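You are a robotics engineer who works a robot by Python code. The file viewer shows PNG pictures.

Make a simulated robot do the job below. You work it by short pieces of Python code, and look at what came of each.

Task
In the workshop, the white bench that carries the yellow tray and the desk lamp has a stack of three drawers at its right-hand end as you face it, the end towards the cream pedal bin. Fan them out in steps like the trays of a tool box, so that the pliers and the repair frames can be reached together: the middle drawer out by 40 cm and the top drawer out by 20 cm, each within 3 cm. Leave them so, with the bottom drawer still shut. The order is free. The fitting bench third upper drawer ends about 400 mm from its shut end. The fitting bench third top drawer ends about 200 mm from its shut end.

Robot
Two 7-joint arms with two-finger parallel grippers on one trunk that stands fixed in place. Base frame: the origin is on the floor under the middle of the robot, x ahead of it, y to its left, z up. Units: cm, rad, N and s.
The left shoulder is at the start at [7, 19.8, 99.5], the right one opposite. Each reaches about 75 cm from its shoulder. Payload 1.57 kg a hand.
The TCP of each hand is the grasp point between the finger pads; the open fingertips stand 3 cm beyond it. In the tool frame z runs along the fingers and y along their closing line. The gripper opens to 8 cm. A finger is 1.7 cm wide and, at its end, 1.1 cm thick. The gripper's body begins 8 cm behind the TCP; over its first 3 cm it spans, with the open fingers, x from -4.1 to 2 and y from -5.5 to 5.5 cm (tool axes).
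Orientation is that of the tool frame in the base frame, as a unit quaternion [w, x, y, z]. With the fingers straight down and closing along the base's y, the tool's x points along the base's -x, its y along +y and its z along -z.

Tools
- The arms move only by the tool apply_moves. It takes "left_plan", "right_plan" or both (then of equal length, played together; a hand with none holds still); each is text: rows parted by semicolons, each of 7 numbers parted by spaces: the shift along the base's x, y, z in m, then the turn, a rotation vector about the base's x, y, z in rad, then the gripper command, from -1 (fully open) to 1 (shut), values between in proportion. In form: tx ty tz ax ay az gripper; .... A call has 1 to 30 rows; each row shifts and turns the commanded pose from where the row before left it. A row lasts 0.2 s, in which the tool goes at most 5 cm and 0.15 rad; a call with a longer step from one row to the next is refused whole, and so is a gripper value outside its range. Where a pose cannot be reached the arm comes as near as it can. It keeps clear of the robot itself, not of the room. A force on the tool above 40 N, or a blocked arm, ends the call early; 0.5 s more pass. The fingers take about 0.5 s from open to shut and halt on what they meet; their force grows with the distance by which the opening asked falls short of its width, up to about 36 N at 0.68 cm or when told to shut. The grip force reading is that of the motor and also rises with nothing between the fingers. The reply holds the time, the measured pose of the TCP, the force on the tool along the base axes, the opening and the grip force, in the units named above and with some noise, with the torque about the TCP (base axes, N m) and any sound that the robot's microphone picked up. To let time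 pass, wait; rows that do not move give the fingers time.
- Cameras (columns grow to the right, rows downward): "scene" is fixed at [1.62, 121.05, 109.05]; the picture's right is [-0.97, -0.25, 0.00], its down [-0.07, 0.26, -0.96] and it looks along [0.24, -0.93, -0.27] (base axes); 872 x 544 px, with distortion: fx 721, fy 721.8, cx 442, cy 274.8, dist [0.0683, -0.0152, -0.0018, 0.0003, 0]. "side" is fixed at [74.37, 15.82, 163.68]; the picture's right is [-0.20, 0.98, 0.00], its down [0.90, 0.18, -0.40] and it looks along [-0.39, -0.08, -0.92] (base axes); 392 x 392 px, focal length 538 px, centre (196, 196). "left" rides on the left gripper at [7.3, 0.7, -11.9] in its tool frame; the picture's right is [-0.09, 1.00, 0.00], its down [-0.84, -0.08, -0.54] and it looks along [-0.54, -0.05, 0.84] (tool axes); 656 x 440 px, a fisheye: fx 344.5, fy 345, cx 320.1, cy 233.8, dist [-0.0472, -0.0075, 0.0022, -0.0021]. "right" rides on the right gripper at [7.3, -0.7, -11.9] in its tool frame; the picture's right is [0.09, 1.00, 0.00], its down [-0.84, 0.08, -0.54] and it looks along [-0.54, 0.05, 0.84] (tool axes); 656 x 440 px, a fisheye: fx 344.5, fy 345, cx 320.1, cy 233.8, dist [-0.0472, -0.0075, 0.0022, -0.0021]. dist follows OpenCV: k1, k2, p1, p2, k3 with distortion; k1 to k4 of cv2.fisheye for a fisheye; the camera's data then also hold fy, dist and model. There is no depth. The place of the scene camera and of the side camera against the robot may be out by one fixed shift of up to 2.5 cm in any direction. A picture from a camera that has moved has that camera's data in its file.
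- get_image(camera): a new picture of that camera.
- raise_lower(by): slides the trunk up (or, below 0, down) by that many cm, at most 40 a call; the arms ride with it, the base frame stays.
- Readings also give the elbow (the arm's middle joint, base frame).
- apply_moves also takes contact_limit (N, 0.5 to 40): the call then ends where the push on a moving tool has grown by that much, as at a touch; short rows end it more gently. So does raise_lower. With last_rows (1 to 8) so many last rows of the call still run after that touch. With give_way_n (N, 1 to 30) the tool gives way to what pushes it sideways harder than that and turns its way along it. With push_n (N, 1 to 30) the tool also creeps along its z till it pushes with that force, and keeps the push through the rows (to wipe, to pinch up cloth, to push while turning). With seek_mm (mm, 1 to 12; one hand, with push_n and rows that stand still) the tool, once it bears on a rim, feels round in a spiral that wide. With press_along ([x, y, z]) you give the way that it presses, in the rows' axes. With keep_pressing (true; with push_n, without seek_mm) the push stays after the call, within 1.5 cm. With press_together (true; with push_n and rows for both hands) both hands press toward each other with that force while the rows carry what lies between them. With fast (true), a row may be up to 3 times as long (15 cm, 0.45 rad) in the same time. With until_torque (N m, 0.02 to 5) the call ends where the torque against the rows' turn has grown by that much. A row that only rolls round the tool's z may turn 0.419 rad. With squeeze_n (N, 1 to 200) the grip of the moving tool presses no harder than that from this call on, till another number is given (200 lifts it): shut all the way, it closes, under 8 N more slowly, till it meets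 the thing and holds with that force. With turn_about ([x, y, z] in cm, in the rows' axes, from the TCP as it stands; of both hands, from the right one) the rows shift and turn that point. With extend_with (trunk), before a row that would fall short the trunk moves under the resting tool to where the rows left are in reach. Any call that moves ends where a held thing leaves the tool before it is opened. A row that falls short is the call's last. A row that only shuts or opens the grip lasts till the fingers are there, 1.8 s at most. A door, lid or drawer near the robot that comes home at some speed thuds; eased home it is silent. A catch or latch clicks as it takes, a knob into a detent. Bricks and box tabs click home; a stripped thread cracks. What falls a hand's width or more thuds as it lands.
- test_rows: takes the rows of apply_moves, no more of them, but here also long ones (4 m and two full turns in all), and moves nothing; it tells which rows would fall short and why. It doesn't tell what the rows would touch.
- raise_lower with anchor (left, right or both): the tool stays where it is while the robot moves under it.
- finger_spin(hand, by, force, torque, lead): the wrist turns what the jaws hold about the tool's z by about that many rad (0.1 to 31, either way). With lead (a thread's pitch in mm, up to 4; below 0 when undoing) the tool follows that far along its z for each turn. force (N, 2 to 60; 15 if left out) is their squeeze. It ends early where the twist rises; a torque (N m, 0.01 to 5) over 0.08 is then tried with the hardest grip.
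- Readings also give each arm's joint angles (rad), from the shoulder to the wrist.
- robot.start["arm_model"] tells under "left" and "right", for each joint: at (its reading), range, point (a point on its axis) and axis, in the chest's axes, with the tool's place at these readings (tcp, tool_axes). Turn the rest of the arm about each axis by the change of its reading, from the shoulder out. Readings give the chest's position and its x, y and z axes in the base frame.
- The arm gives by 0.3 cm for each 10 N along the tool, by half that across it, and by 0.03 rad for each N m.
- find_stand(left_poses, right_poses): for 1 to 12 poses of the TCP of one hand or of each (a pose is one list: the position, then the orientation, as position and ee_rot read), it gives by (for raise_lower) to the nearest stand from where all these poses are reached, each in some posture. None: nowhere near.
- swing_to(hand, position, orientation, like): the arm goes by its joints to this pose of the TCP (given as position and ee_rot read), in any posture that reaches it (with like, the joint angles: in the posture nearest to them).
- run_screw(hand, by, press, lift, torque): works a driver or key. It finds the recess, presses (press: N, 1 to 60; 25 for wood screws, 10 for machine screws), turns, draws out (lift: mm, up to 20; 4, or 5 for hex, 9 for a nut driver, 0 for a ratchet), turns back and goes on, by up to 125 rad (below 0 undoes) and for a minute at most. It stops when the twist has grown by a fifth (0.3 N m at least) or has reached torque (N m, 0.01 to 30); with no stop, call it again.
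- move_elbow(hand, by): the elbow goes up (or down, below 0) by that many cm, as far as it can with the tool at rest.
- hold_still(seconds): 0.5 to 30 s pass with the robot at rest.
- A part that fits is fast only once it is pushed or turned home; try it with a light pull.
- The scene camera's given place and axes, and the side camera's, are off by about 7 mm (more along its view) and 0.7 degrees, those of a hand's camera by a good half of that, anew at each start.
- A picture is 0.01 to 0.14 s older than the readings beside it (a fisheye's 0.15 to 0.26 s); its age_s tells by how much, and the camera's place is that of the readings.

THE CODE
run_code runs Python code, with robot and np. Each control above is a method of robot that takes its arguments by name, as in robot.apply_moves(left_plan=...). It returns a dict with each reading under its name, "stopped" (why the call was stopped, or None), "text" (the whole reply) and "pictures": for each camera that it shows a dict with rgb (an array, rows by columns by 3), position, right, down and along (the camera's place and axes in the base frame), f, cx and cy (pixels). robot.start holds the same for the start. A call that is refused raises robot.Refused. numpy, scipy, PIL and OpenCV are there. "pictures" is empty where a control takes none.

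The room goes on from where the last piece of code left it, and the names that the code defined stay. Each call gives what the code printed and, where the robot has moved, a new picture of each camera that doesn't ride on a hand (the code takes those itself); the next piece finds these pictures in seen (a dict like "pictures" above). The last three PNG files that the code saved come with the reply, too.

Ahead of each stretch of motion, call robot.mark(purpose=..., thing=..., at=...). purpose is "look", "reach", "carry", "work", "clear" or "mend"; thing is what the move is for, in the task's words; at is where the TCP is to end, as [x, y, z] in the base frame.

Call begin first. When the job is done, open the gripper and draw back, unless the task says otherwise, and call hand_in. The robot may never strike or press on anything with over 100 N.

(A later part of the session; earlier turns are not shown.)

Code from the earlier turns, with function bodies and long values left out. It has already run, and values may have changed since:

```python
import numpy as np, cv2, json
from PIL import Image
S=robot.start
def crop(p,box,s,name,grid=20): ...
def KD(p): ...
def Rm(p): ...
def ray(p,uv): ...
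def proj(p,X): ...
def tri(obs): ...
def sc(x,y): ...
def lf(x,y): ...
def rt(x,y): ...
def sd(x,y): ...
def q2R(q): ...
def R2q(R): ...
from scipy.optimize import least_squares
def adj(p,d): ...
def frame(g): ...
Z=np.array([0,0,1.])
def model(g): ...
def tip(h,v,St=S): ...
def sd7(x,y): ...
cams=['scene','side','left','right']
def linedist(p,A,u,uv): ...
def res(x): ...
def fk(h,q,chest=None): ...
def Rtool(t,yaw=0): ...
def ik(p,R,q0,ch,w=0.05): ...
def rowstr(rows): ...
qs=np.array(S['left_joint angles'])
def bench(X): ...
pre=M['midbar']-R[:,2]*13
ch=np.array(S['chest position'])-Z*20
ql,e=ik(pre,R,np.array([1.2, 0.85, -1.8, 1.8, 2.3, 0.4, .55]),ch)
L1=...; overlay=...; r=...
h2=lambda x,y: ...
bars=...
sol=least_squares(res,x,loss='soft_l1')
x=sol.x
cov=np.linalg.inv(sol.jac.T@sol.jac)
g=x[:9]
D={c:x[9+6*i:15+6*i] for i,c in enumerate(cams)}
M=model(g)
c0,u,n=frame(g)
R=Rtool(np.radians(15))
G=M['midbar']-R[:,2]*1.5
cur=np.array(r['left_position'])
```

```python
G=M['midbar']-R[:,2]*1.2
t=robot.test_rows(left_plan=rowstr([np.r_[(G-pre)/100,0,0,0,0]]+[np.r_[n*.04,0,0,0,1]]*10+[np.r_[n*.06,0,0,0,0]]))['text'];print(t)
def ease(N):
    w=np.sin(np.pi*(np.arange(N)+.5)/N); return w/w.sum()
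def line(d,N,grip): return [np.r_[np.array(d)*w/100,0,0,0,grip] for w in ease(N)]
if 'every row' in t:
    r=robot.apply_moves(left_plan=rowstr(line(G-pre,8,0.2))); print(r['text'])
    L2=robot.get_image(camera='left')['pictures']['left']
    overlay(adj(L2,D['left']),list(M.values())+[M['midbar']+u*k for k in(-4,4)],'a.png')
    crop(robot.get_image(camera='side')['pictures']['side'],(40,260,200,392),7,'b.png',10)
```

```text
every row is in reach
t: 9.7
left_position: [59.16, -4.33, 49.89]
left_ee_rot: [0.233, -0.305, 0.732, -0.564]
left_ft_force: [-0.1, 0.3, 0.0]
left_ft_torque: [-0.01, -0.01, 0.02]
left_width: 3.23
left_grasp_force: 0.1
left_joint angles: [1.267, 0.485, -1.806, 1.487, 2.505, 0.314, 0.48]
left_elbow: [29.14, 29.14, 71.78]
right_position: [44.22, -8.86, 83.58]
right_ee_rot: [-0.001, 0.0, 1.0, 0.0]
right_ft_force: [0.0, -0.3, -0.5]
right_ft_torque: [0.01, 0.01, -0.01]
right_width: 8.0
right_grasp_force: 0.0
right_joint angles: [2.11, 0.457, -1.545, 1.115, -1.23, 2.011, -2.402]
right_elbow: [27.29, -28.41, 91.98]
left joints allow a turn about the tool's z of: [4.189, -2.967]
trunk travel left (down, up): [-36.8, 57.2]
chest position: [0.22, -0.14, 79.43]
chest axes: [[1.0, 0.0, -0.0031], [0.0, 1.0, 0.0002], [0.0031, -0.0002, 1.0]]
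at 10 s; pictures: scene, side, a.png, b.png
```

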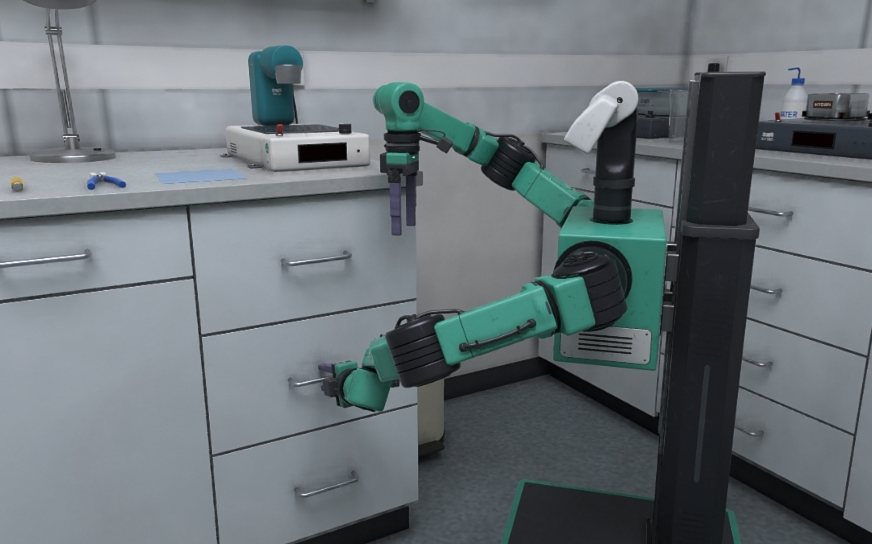

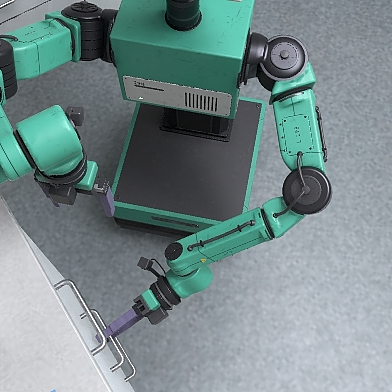

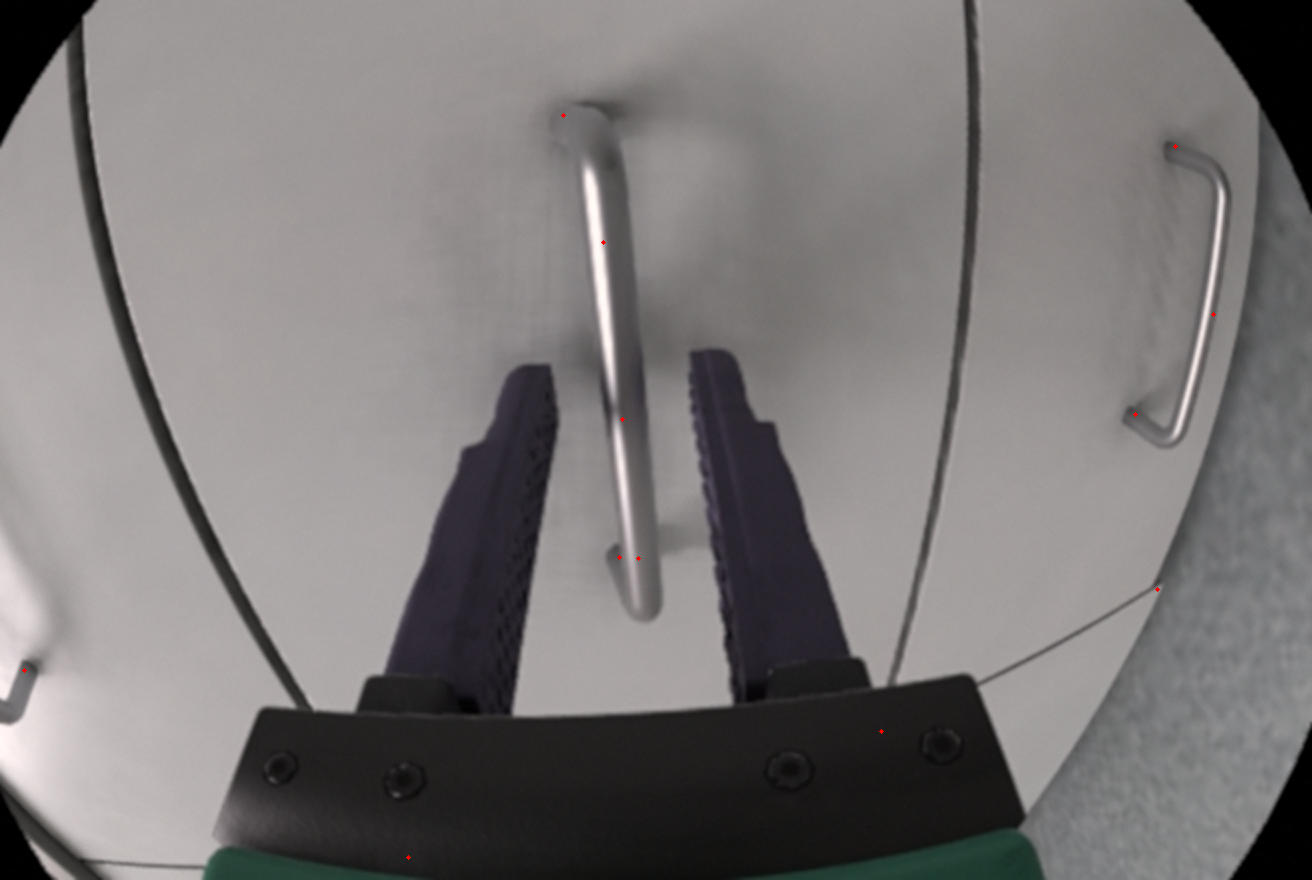

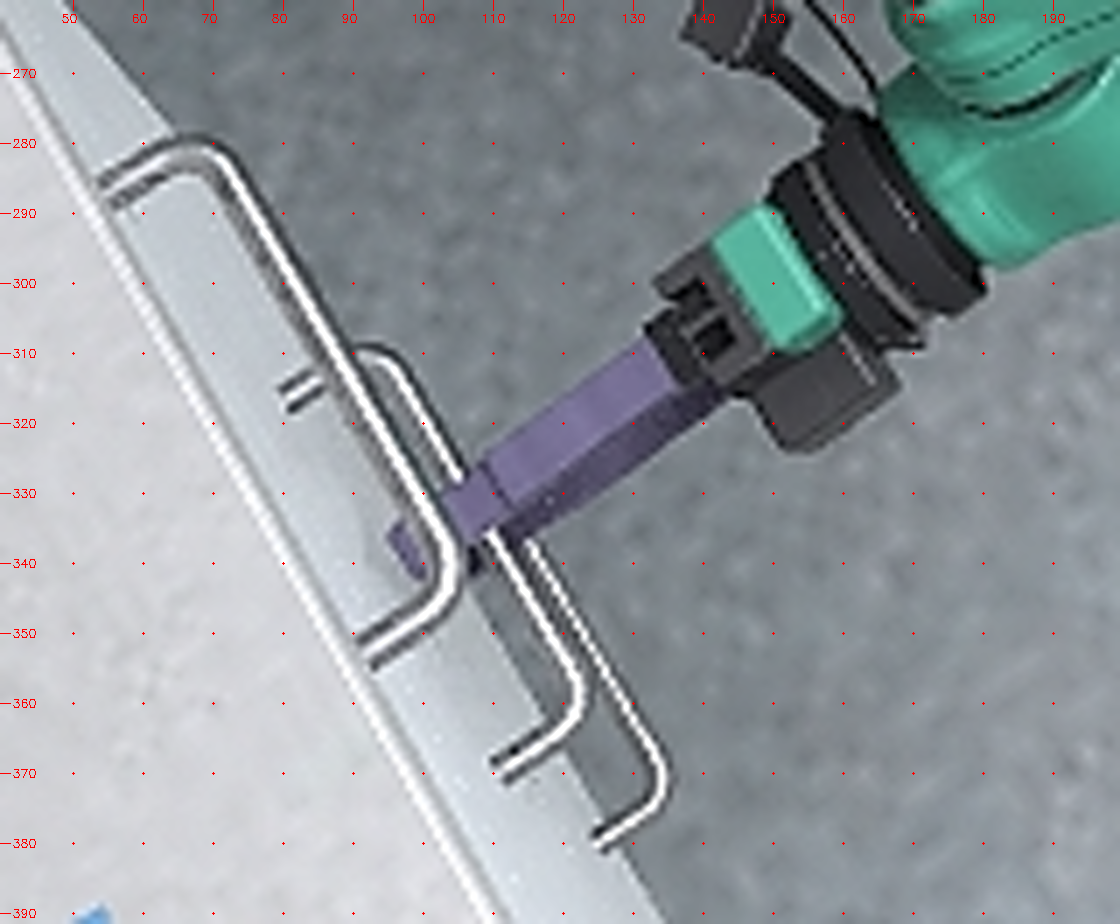

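```python
r=robot.apply_moves(left_plan='0 0 0 0 0 0 1'); 
def brief(r): print({k:r[k] for k in('stopped','t','left_position','left_ee_rot','left_ft_force','left_ft_torque','left_width','left_grasp_force','left_joint angles','left_elbow')})
brief(r); Gm=np.array(r['left_position'])
L3=robot.get_image(camera='left')['pictures']['left']
if r['stopped'] is None and 0.4<r['left_width']<1.4:
    robot.mark(purpose='work',thing='middle drawer',at=[float(v) for v in G+n*40])
    r=robot.apply_moves(left_plan=rowstr(line(n*40,30,1)),give_way_n=10); print(r['text'])
    print(bench(r['left_position'])-bench(Gm))
    L4=robot.get_image(camera='left')['pictures']['left']
    Image.fromarray(np.vstack([L3['rgb'],L4['rgb']])).save('a.png')
```

```text
{'stopped': None, 't': 10.9, 'left_position': [59.04, -4.28, 49.81], 'left_ee_rot': [0.232, -0.305, 0.733, -0.562], 'left_ft_force': [-2.3, 1.3, -1.9], 'left_ft_torque': [-0.01, 0.01, 0.0], 'left_width': 0.98, 'left_grasp_force': 36.1, 'left_joint angles': [1.271, 0.485, -1.812, 1.489, 2.512, 0.316, 0.476], 'left_elbow': [29.14, 29.14, 71.78]}
t: 17.3
left_position: [30.94, 23.85, 49.77]
left_ee_rot: [0.228, -0.301, 0.735, -0.563]
left_ft_force: [-0.1, -4.3, -8.2]
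left_ft_torque: [0.03, 0.09, -0.27]
left_width: 0.98
left_grasp_force: 35.7
left_joint angles: [0.656, 1.808, -1.941, 2.269, 0.846, 0.747, 1.417]
left_elbow: [4.19, 44.69, 81.33]
right_position: [44.2, -8.92, 83.44]
right_ee_rot: [-0.001, 0.0, 1.0, -0.001]
right_ft_force: [0.2, -0.4, 0.8]
right_ft_torque: [-0.01, 0.0, 0.0]
right_width: 8.0
right_grasp_force: 0.0
right_joint angles: [2.108, 0.457, -1.546, 1.112, -1.23, 2.011, -2.403]
right_elbow: [27.48, -28.53, 91.79]
left joints allow a turn about the tool's z of: [4.538, -1.571]
trunk travel left (down, up): [-36.8, 57.2]
chest position: [0.14, 0.12, 79.47]
chest axes: [[1.0, 0.0, -0.0028], [0.0, 1.0, -0.0011], [0.0028, 0.0011, 1.0]]
[ 0.06529353 39.76056635 -0.04      ]
at 17 s; pictures: scene, side, a.png
```

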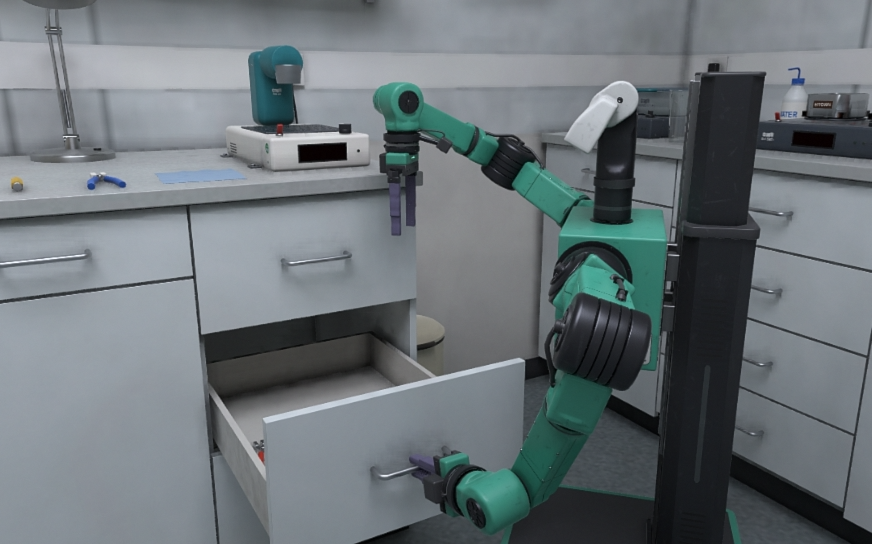

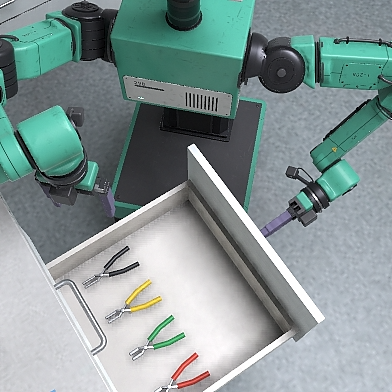

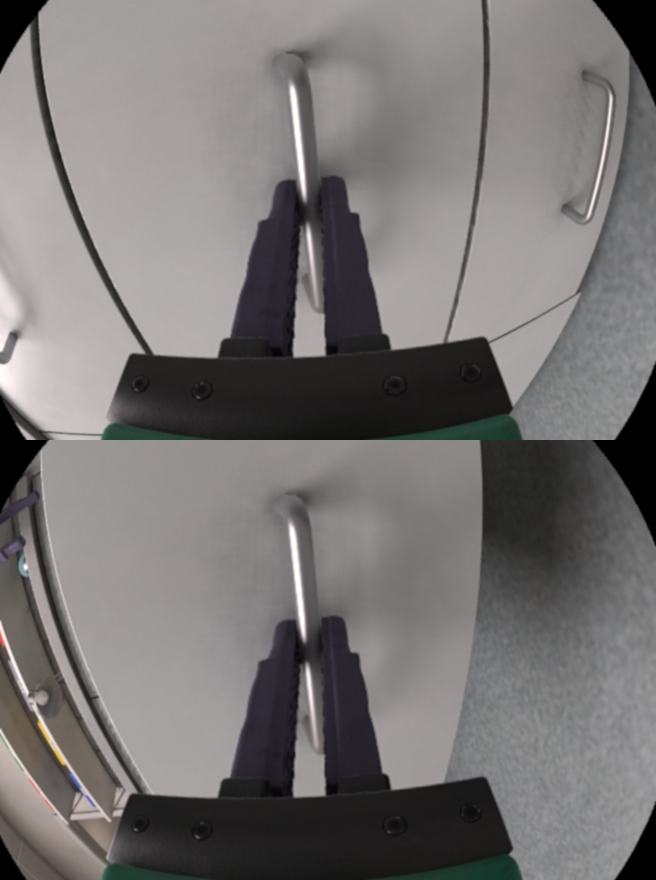

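```python
cur=np.array(r['left_position'])
back=-R[:,2]*5.5
robot.mark(purpose='clear',thing='middle drawer handle',at=[float(v) for v in cur+back])
r=robot.apply_moves(left_plan=rowstr([np.r_[0,0,0,0,0,0,0.1]]+line(back,4,0.1))); brief(r)
T=M['topbar']-R[:,2]*1.2
print(bench(r['left_position']))
if r['stopped'] is None and r['left_width']>3 and bench(r['left_position'])[1]>48.5:
    robot.mark(purpose='reach',thing='top drawer handle',at=[float(v) for v in T])
    r=robot.raise_lower(by=25); brief(r)
    cur=np.array(r['left_position'])
    print(robot.test_rows(left_plan=rowstr([np.r_[(T-cur)/1000,0,0,0,0]]*10+[np.r_[n*.04,0,0,0,1]]*5))['text'])
    L5=robot.get_image(camera='left')['pictures']['left']
    mids=[M[k]+n*39.8 for k in('midL','midR','midbar','c12L','c12R')]
    overlay(adj(L5,D['left']),[M[k] for k in('topL','topR','topbar')]+mids,'a.png')
    overlay(adj(robot.get_image(camera='scene')['pictures']['scene'],D['scene']),[M[k] for k in('topL','topR','topbar')]+mids,'b.png')
```

```text
{'stopped': None, 't': 19.9, 'left_position': [27.19, 27.77, 51.38], 'left_ee_rot': [0.233, -0.304, 0.732, -0.563], 'left_ft_force': [0.0, 1.2, 0.9], 'left_ft_torque': [0.01, -0.02, -0.02], 'left_width': 3.54, 'left_grasp_force': 0.0, 'left_joint angles': [0.564, 1.944, -1.965, 2.234, 0.705, 0.925, 1.501], 'left_elbow': [2.41, 44.14, 84.61]}
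[ 0.07150151 49.54946848 51.38      ]
{'stopped': None, 't': 23.5, 'left_position': [27.19, 27.69, 76.23], 'left_ee_rot': [0.232, -0.304, 0.733, -0.563], 'left_ft_force': [0.3, -0.7, -0.7], 'left_ft_torque': [0.03, -0.04, 0.02], 'left_width': 3.54, 'left_grasp_force': 0.1, 'left_joint angles': [0.562, 1.946, -1.963, 2.236, 0.707, 0.923, 1.501], 'left_elbow': [2.53, 43.85, 109.61]}
every row is in reach
at 24 s; pictures: scene, side, a.png, b.png
```

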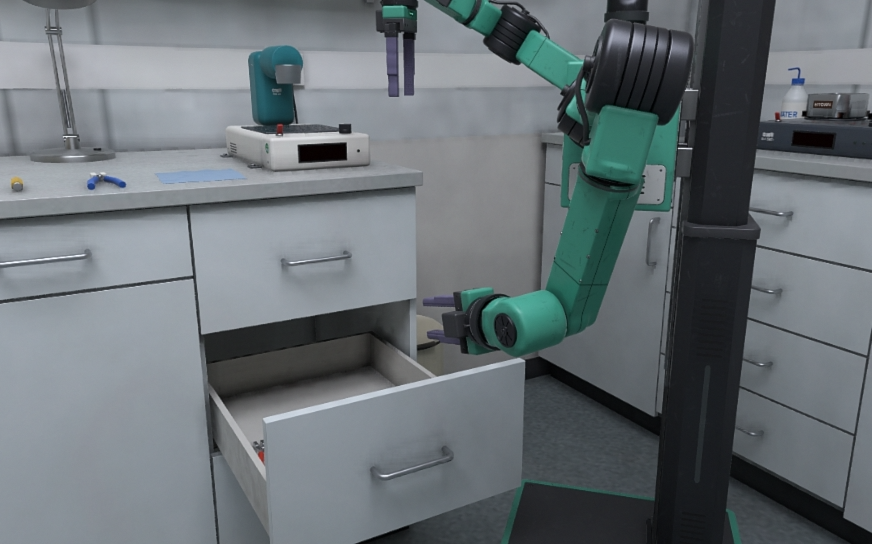

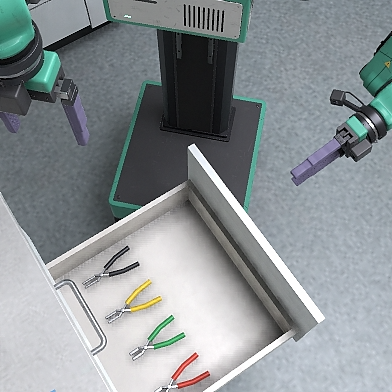

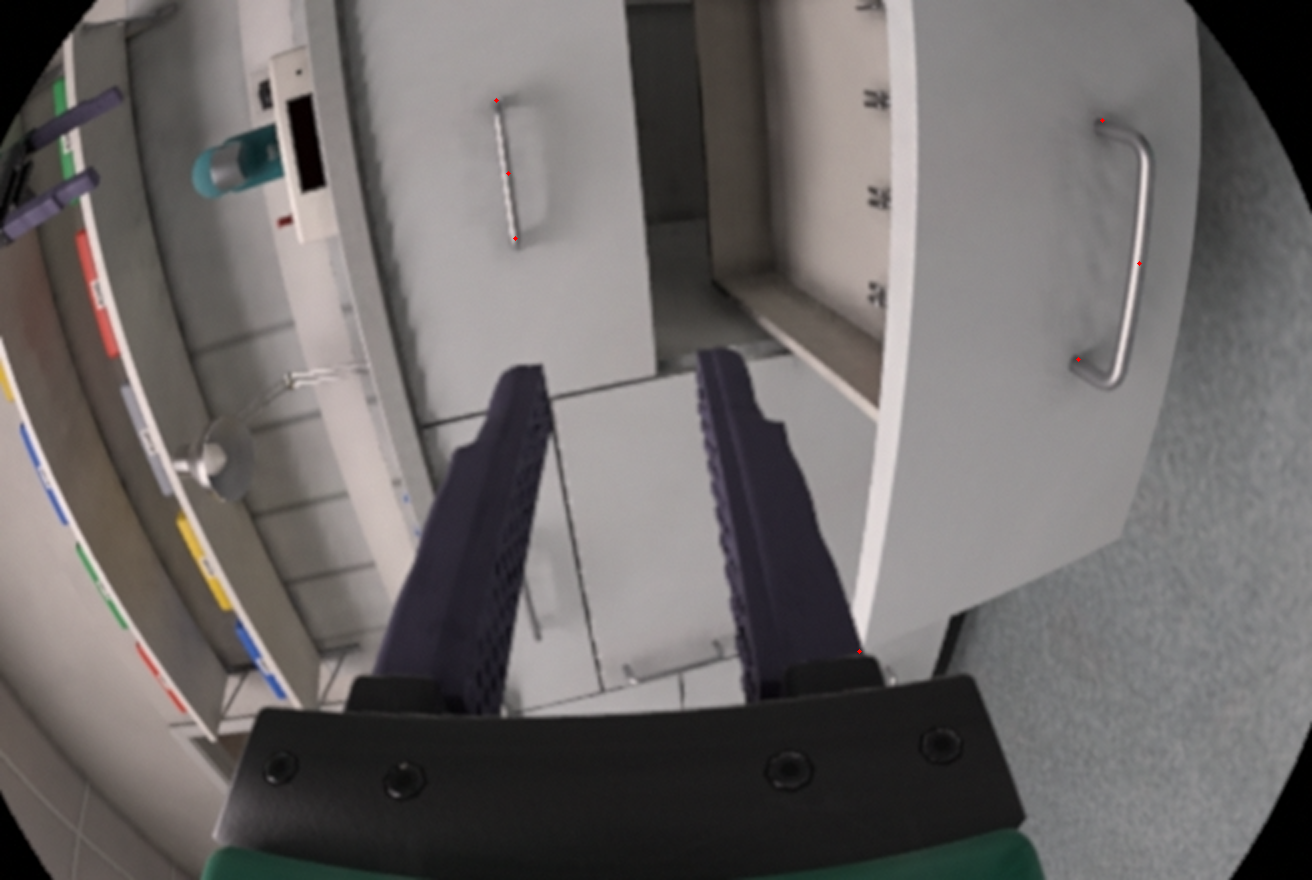

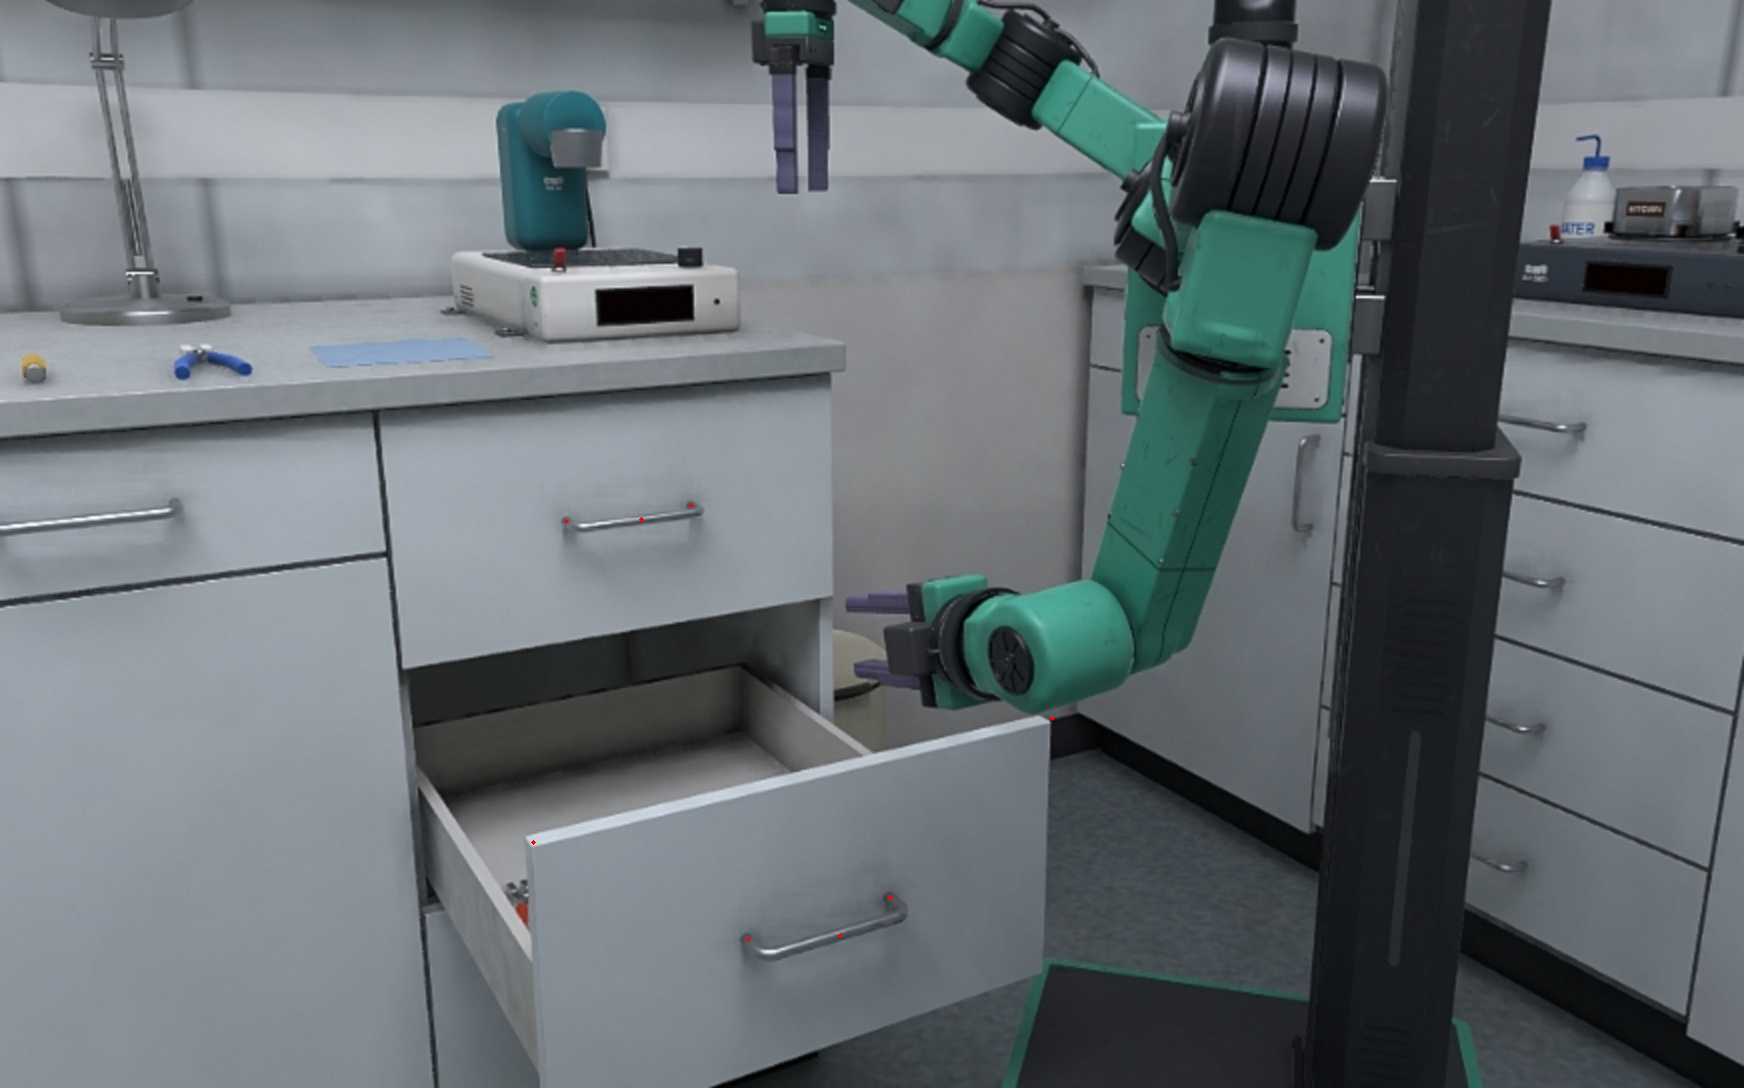

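```python
fr=np.r_[0,np.cumsum(ease(20))]
W=cur+np.outer(fr,T-cur)
rem=(W-T)@n; h=cur[2]-T[2]
W[:,2]=T[2]+h*np.tanh(rem*np.tan(np.radians(15))/h)
r=robot.apply_moves(left_plan=rowstr([np.r_[d/100,0,0,0,0.1] for d in np.diff(W,axis=0)])); brief(r); print(T)
L6=robot.get_image(camera='left')['pictures']['left']
overlay(adj(L6,D['left']),[M[k] for k in('topL','topR','topbar')],'a.png')
crop(robot.get_image(camera='side')['pictures']['side'],(30,240,190,372),7,'b.png',10)
```

```text
{'stopped': None, 't': 28.5, 'left_position': [59.37, -4.28, 74.96], 'left_ee_rot': [0.233, -0.305, 0.732, -0.562], 'left_ft_force': [0.2, -0.5, -0.2], 'left_ft_torque': [0.0, 0.01, -0.02], 'left_width': 3.54, 'left_grasp_force': 0.1, 'left_joint angles': [1.227, 0.499, -1.74, 1.478, 2.562, 0.276, 0.375], 'left_elbow': [28.89, 29.32, 96.17]}
[59.18021113 -4.25036466 74.81266317]
at 29 s; pictures: scene, side, a.png, b.png
```

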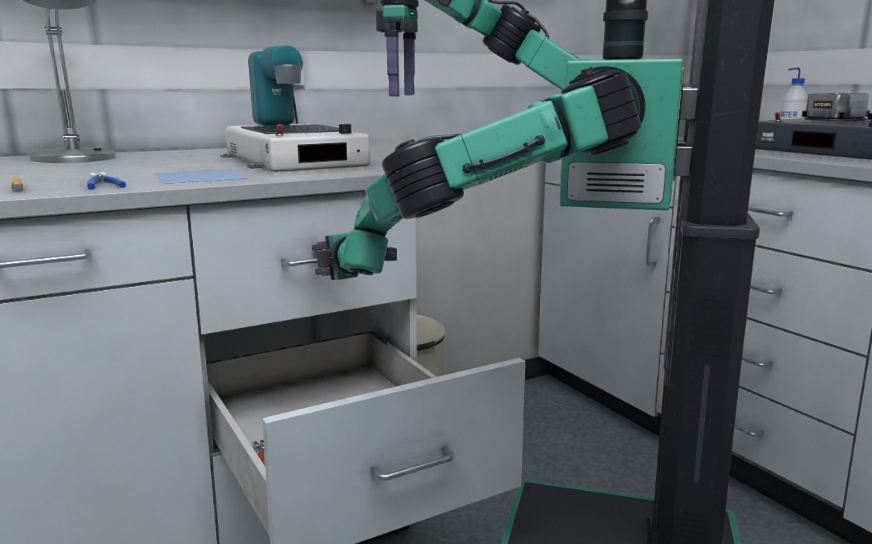

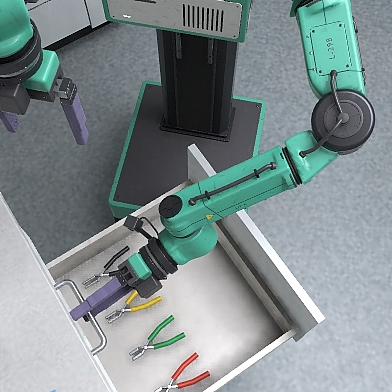

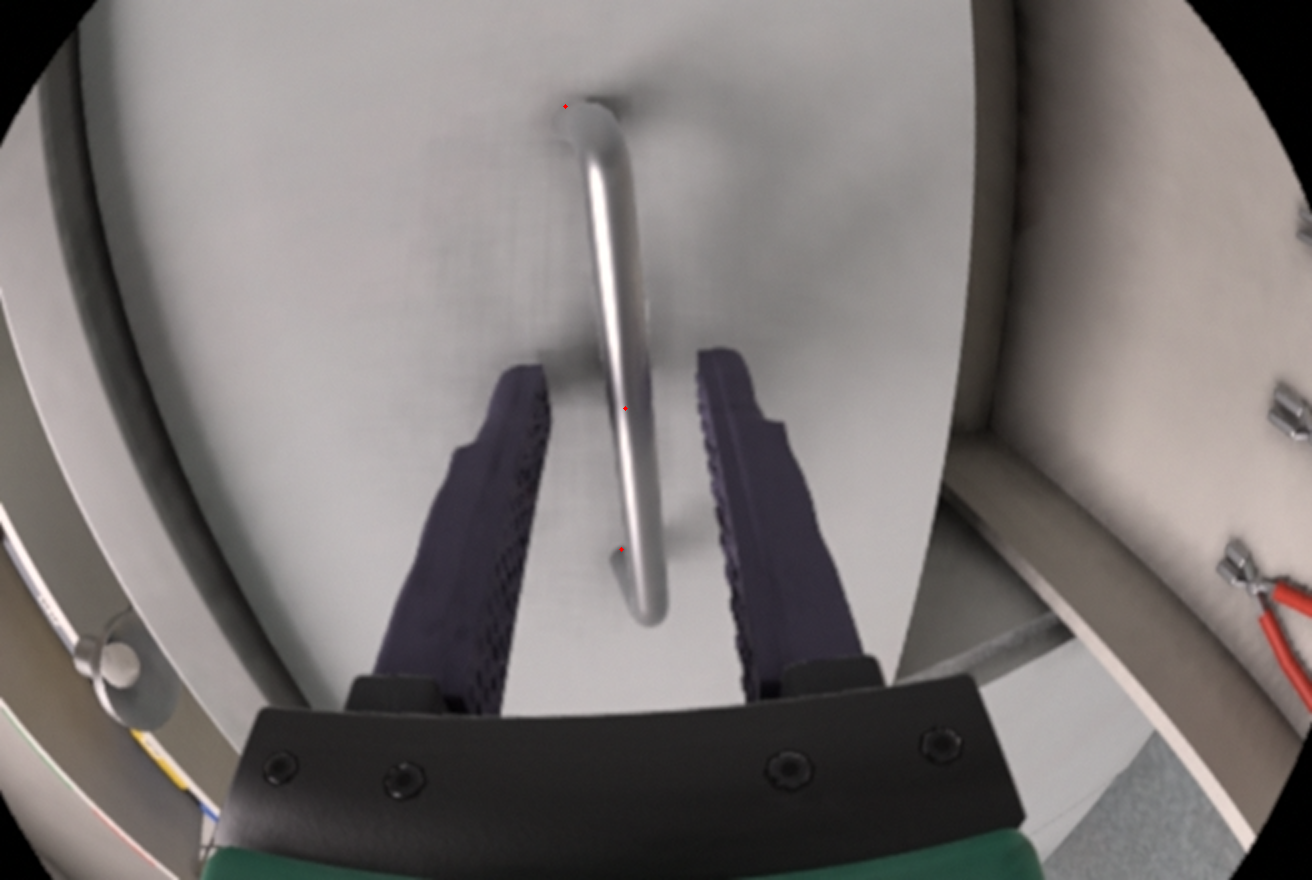

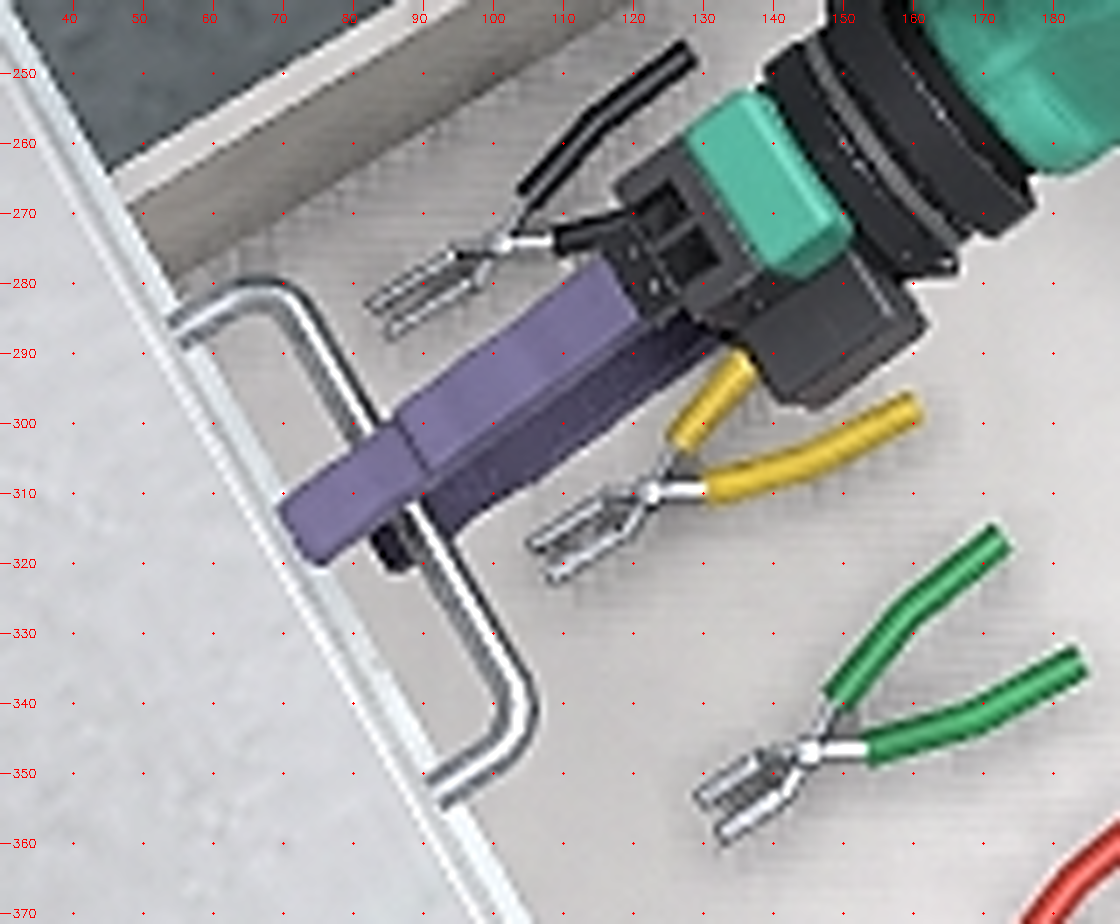

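```python
r=robot.apply_moves(left_plan='0 0 -0.002 0 0 0 0.4; 0 0 0 0 0 0 1'); brief(r); Gt=np.array(r['left_position'])
L7=robot.get_image(camera='left')['pictures']['left']
if r['stopped'] is None and 0.4<r['left_width']<1.4:
    robot.mark(purpose='work',thing='top drawer',at=[float(v) for v in Gt+n*20])
    r=robot.apply_moves(left_plan=rowstr(line(n*20.1,18,1)),give_way_n=10); print(r['text'])
    print(bench(r['left_position'])-bench(Gt))
    L8=robot.get_image(camera='left')['pictures']['left']
    Image.fromarray(np.vstack([L7['rgb'],L8['rgb']])).save('a.png')
```

```text
{'stopped': None, 't': 29.2, 'left_position': [59.12, -4.15, 74.81], 'left_ee_rot': [0.232, -0.305, 0.732, -0.563], 'left_ft_force': [-0.7, 1.1, 1.0], 'left_ft_torque': [0.0, -0.01, -0.02], 'left_width': 0.98, 'left_grasp_force': 35.7, 'left_joint angles': [1.223, 0.497, -1.74, 1.477, 2.56, 0.276, 0.375], 'left_elbow': [28.76, 29.27, 96.25]}
t: 33.1
left_position: [45.06, 9.94, 74.82]
left_ee_rot: [0.233, -0.304, 0.731, -0.565]
left_ft_force: [2.2, -1.2, 0.2]
left_ft_torque: [-0.17, -0.07, -0.07]
left_width: 0.99
left_grasp_force: 35.8
left_joint angles: [0.913, 1.248, -1.634, 2.192, 2.084, 0.318, 0.546]
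left_elbow: [15.49, 42.84, 97.94]
right_position: [44.16, -8.88, 108.42]
right_ee_rot: [-0.001, 0.0, 1.0, -0.001]
right_ft_force: [0.3, -0.1, -0.2]
right_ft_torque: [0.01, 0.0, -0.01]
right_width: 8.0
right_grasp_force: 0.0
right_joint angles: [2.108, 0.459, -1.543, 1.119, -1.23, 2.011, -2.398]
right_elbow: [27.51, -28.57, 116.56]
left joints allow a turn about the tool's z of: [3.84, -3.316]
trunk travel left (down, up): [-61.8, 32.2]
chest position: [0.32, 0.06, 104.45]
chest axes: [[1.0, 0.0, -0.0034], [0.0, 1.0, -0.0004], [0.0034, 0.0004, 1.0]]
[4.32807976e-02 1.99050201e+01 1.00000000e-02]
at 33 s; pictures: scene, side, a.png
```

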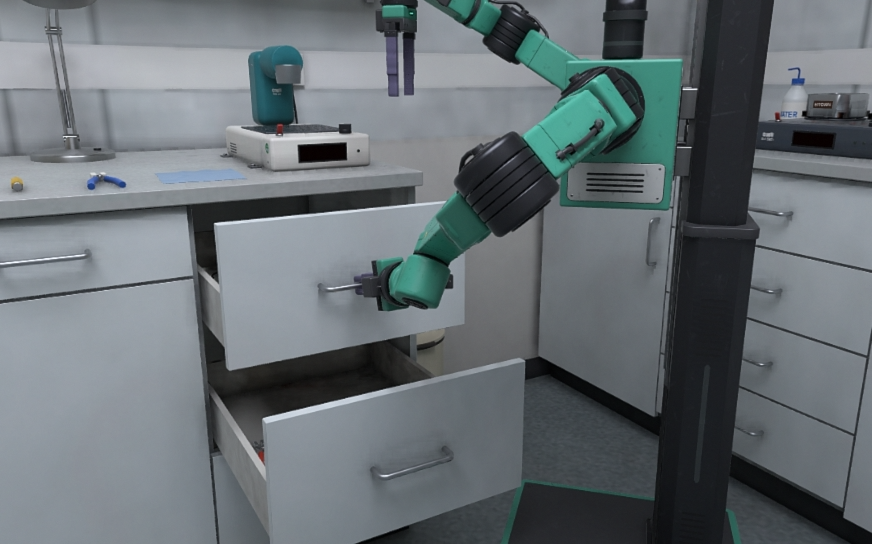

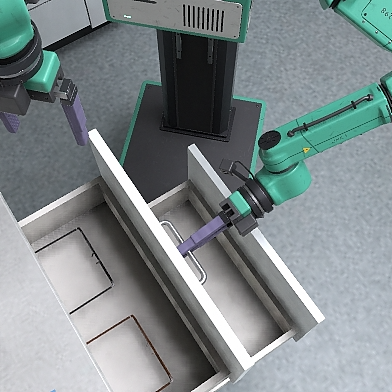

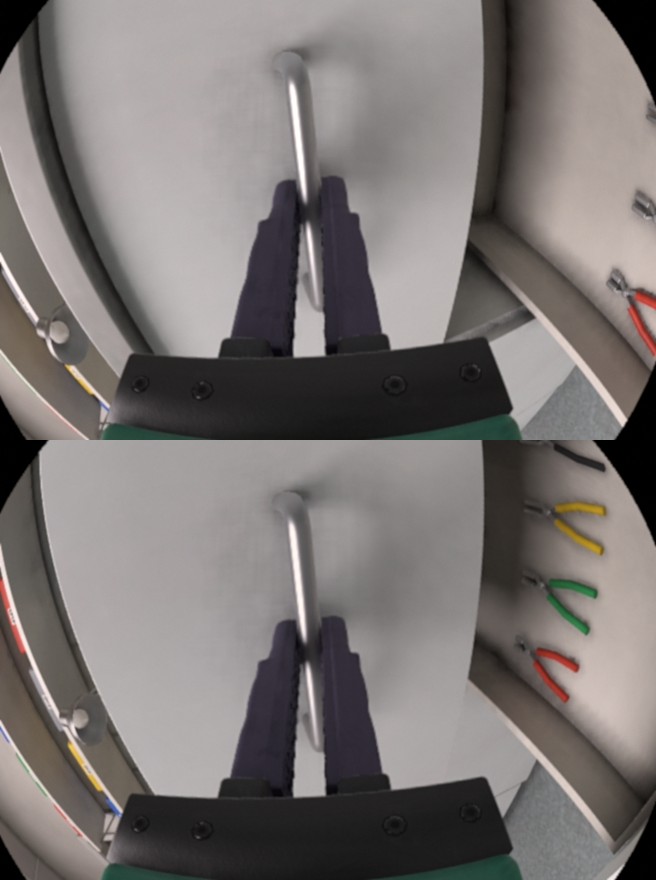

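```python
cur=np.array(r['left_position']); back=n*22+Z*2.5
rows=[np.r_[0,0,0,0,0,0,0.1]]+line(back,10,0.1)
for i in range(5,11): rows[i][6]=-1
t=robot.test_rows(left_plan=rowstr(rows))['text']; print(t)
if 'every row' in t:
    robot.mark(purpose='clear',thing='top drawer handle',at=[float(v) for v in cur+back])
    r=robot.apply_moves(left_plan=rowstr(rows)); print(r['text'])
    X=[M[k]+n*40 for k in('midL','midR','midbar','c12L','c12R')]+[M[k]+n*20 for k in('topL','topR','topbar','c12L','c12R')]+[M[k]+n*20+Z*24.7 for k in('c12L','c12R')]+[M[k] for k in('c23L','botL','botR')]
    for c,s,nm in(('scene',2,'a.png'),('side',3,'b.png'),('right',2,'c.png')):
        overlay(adj(robot.get_image(camera=c)['pictures'][c],D[c]),X,nm,s)
```

```text
every row is in reach
t: 36.5
left_position: [29.36, 25.55, 77.26]
left_ee_rot: [0.233, -0.306, 0.731, -0.564]
left_ft_force: [-0.5, -0.7, 0.8]
left_ft_torque: [0.0, -0.02, 0.01]
left_width: 7.97
left_grasp_force: 0.1
left_joint angles: [0.473, 1.932, -1.808, 2.327, 0.819, 0.836, 1.445]
left_elbow: [3.51, 44.4, 109.79]
right_position: [44.1, -8.75, 108.53]
right_ee_rot: [-0.001, 0.0, 1.0, -0.001]
right_ft_force: [0.5, 0.4, 0.1]
right_ft_torque: [0.03, -0.01, -0.01]
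right_width: 8.0
right_grasp_force: 0.0
right_joint angles: [2.107, 0.456, -1.543, 1.112, -1.232, 2.011, -2.403]
right_elbow: [27.35, -28.39, 116.58]
left joints allow a turn about the tool's z of: [4.887, -1.571]
trunk travel left (down, up): [-61.8, 32.2]
chest position: [0.14, 0.18, 104.49]
chest axes: [[1.0, 0.0, -0.0017], [0.0, 1.0, -0.0009], [0.0017, 0.0009, 1.0]]
at 36 s; pictures: scene, side, a.png, b.png, c.png
```

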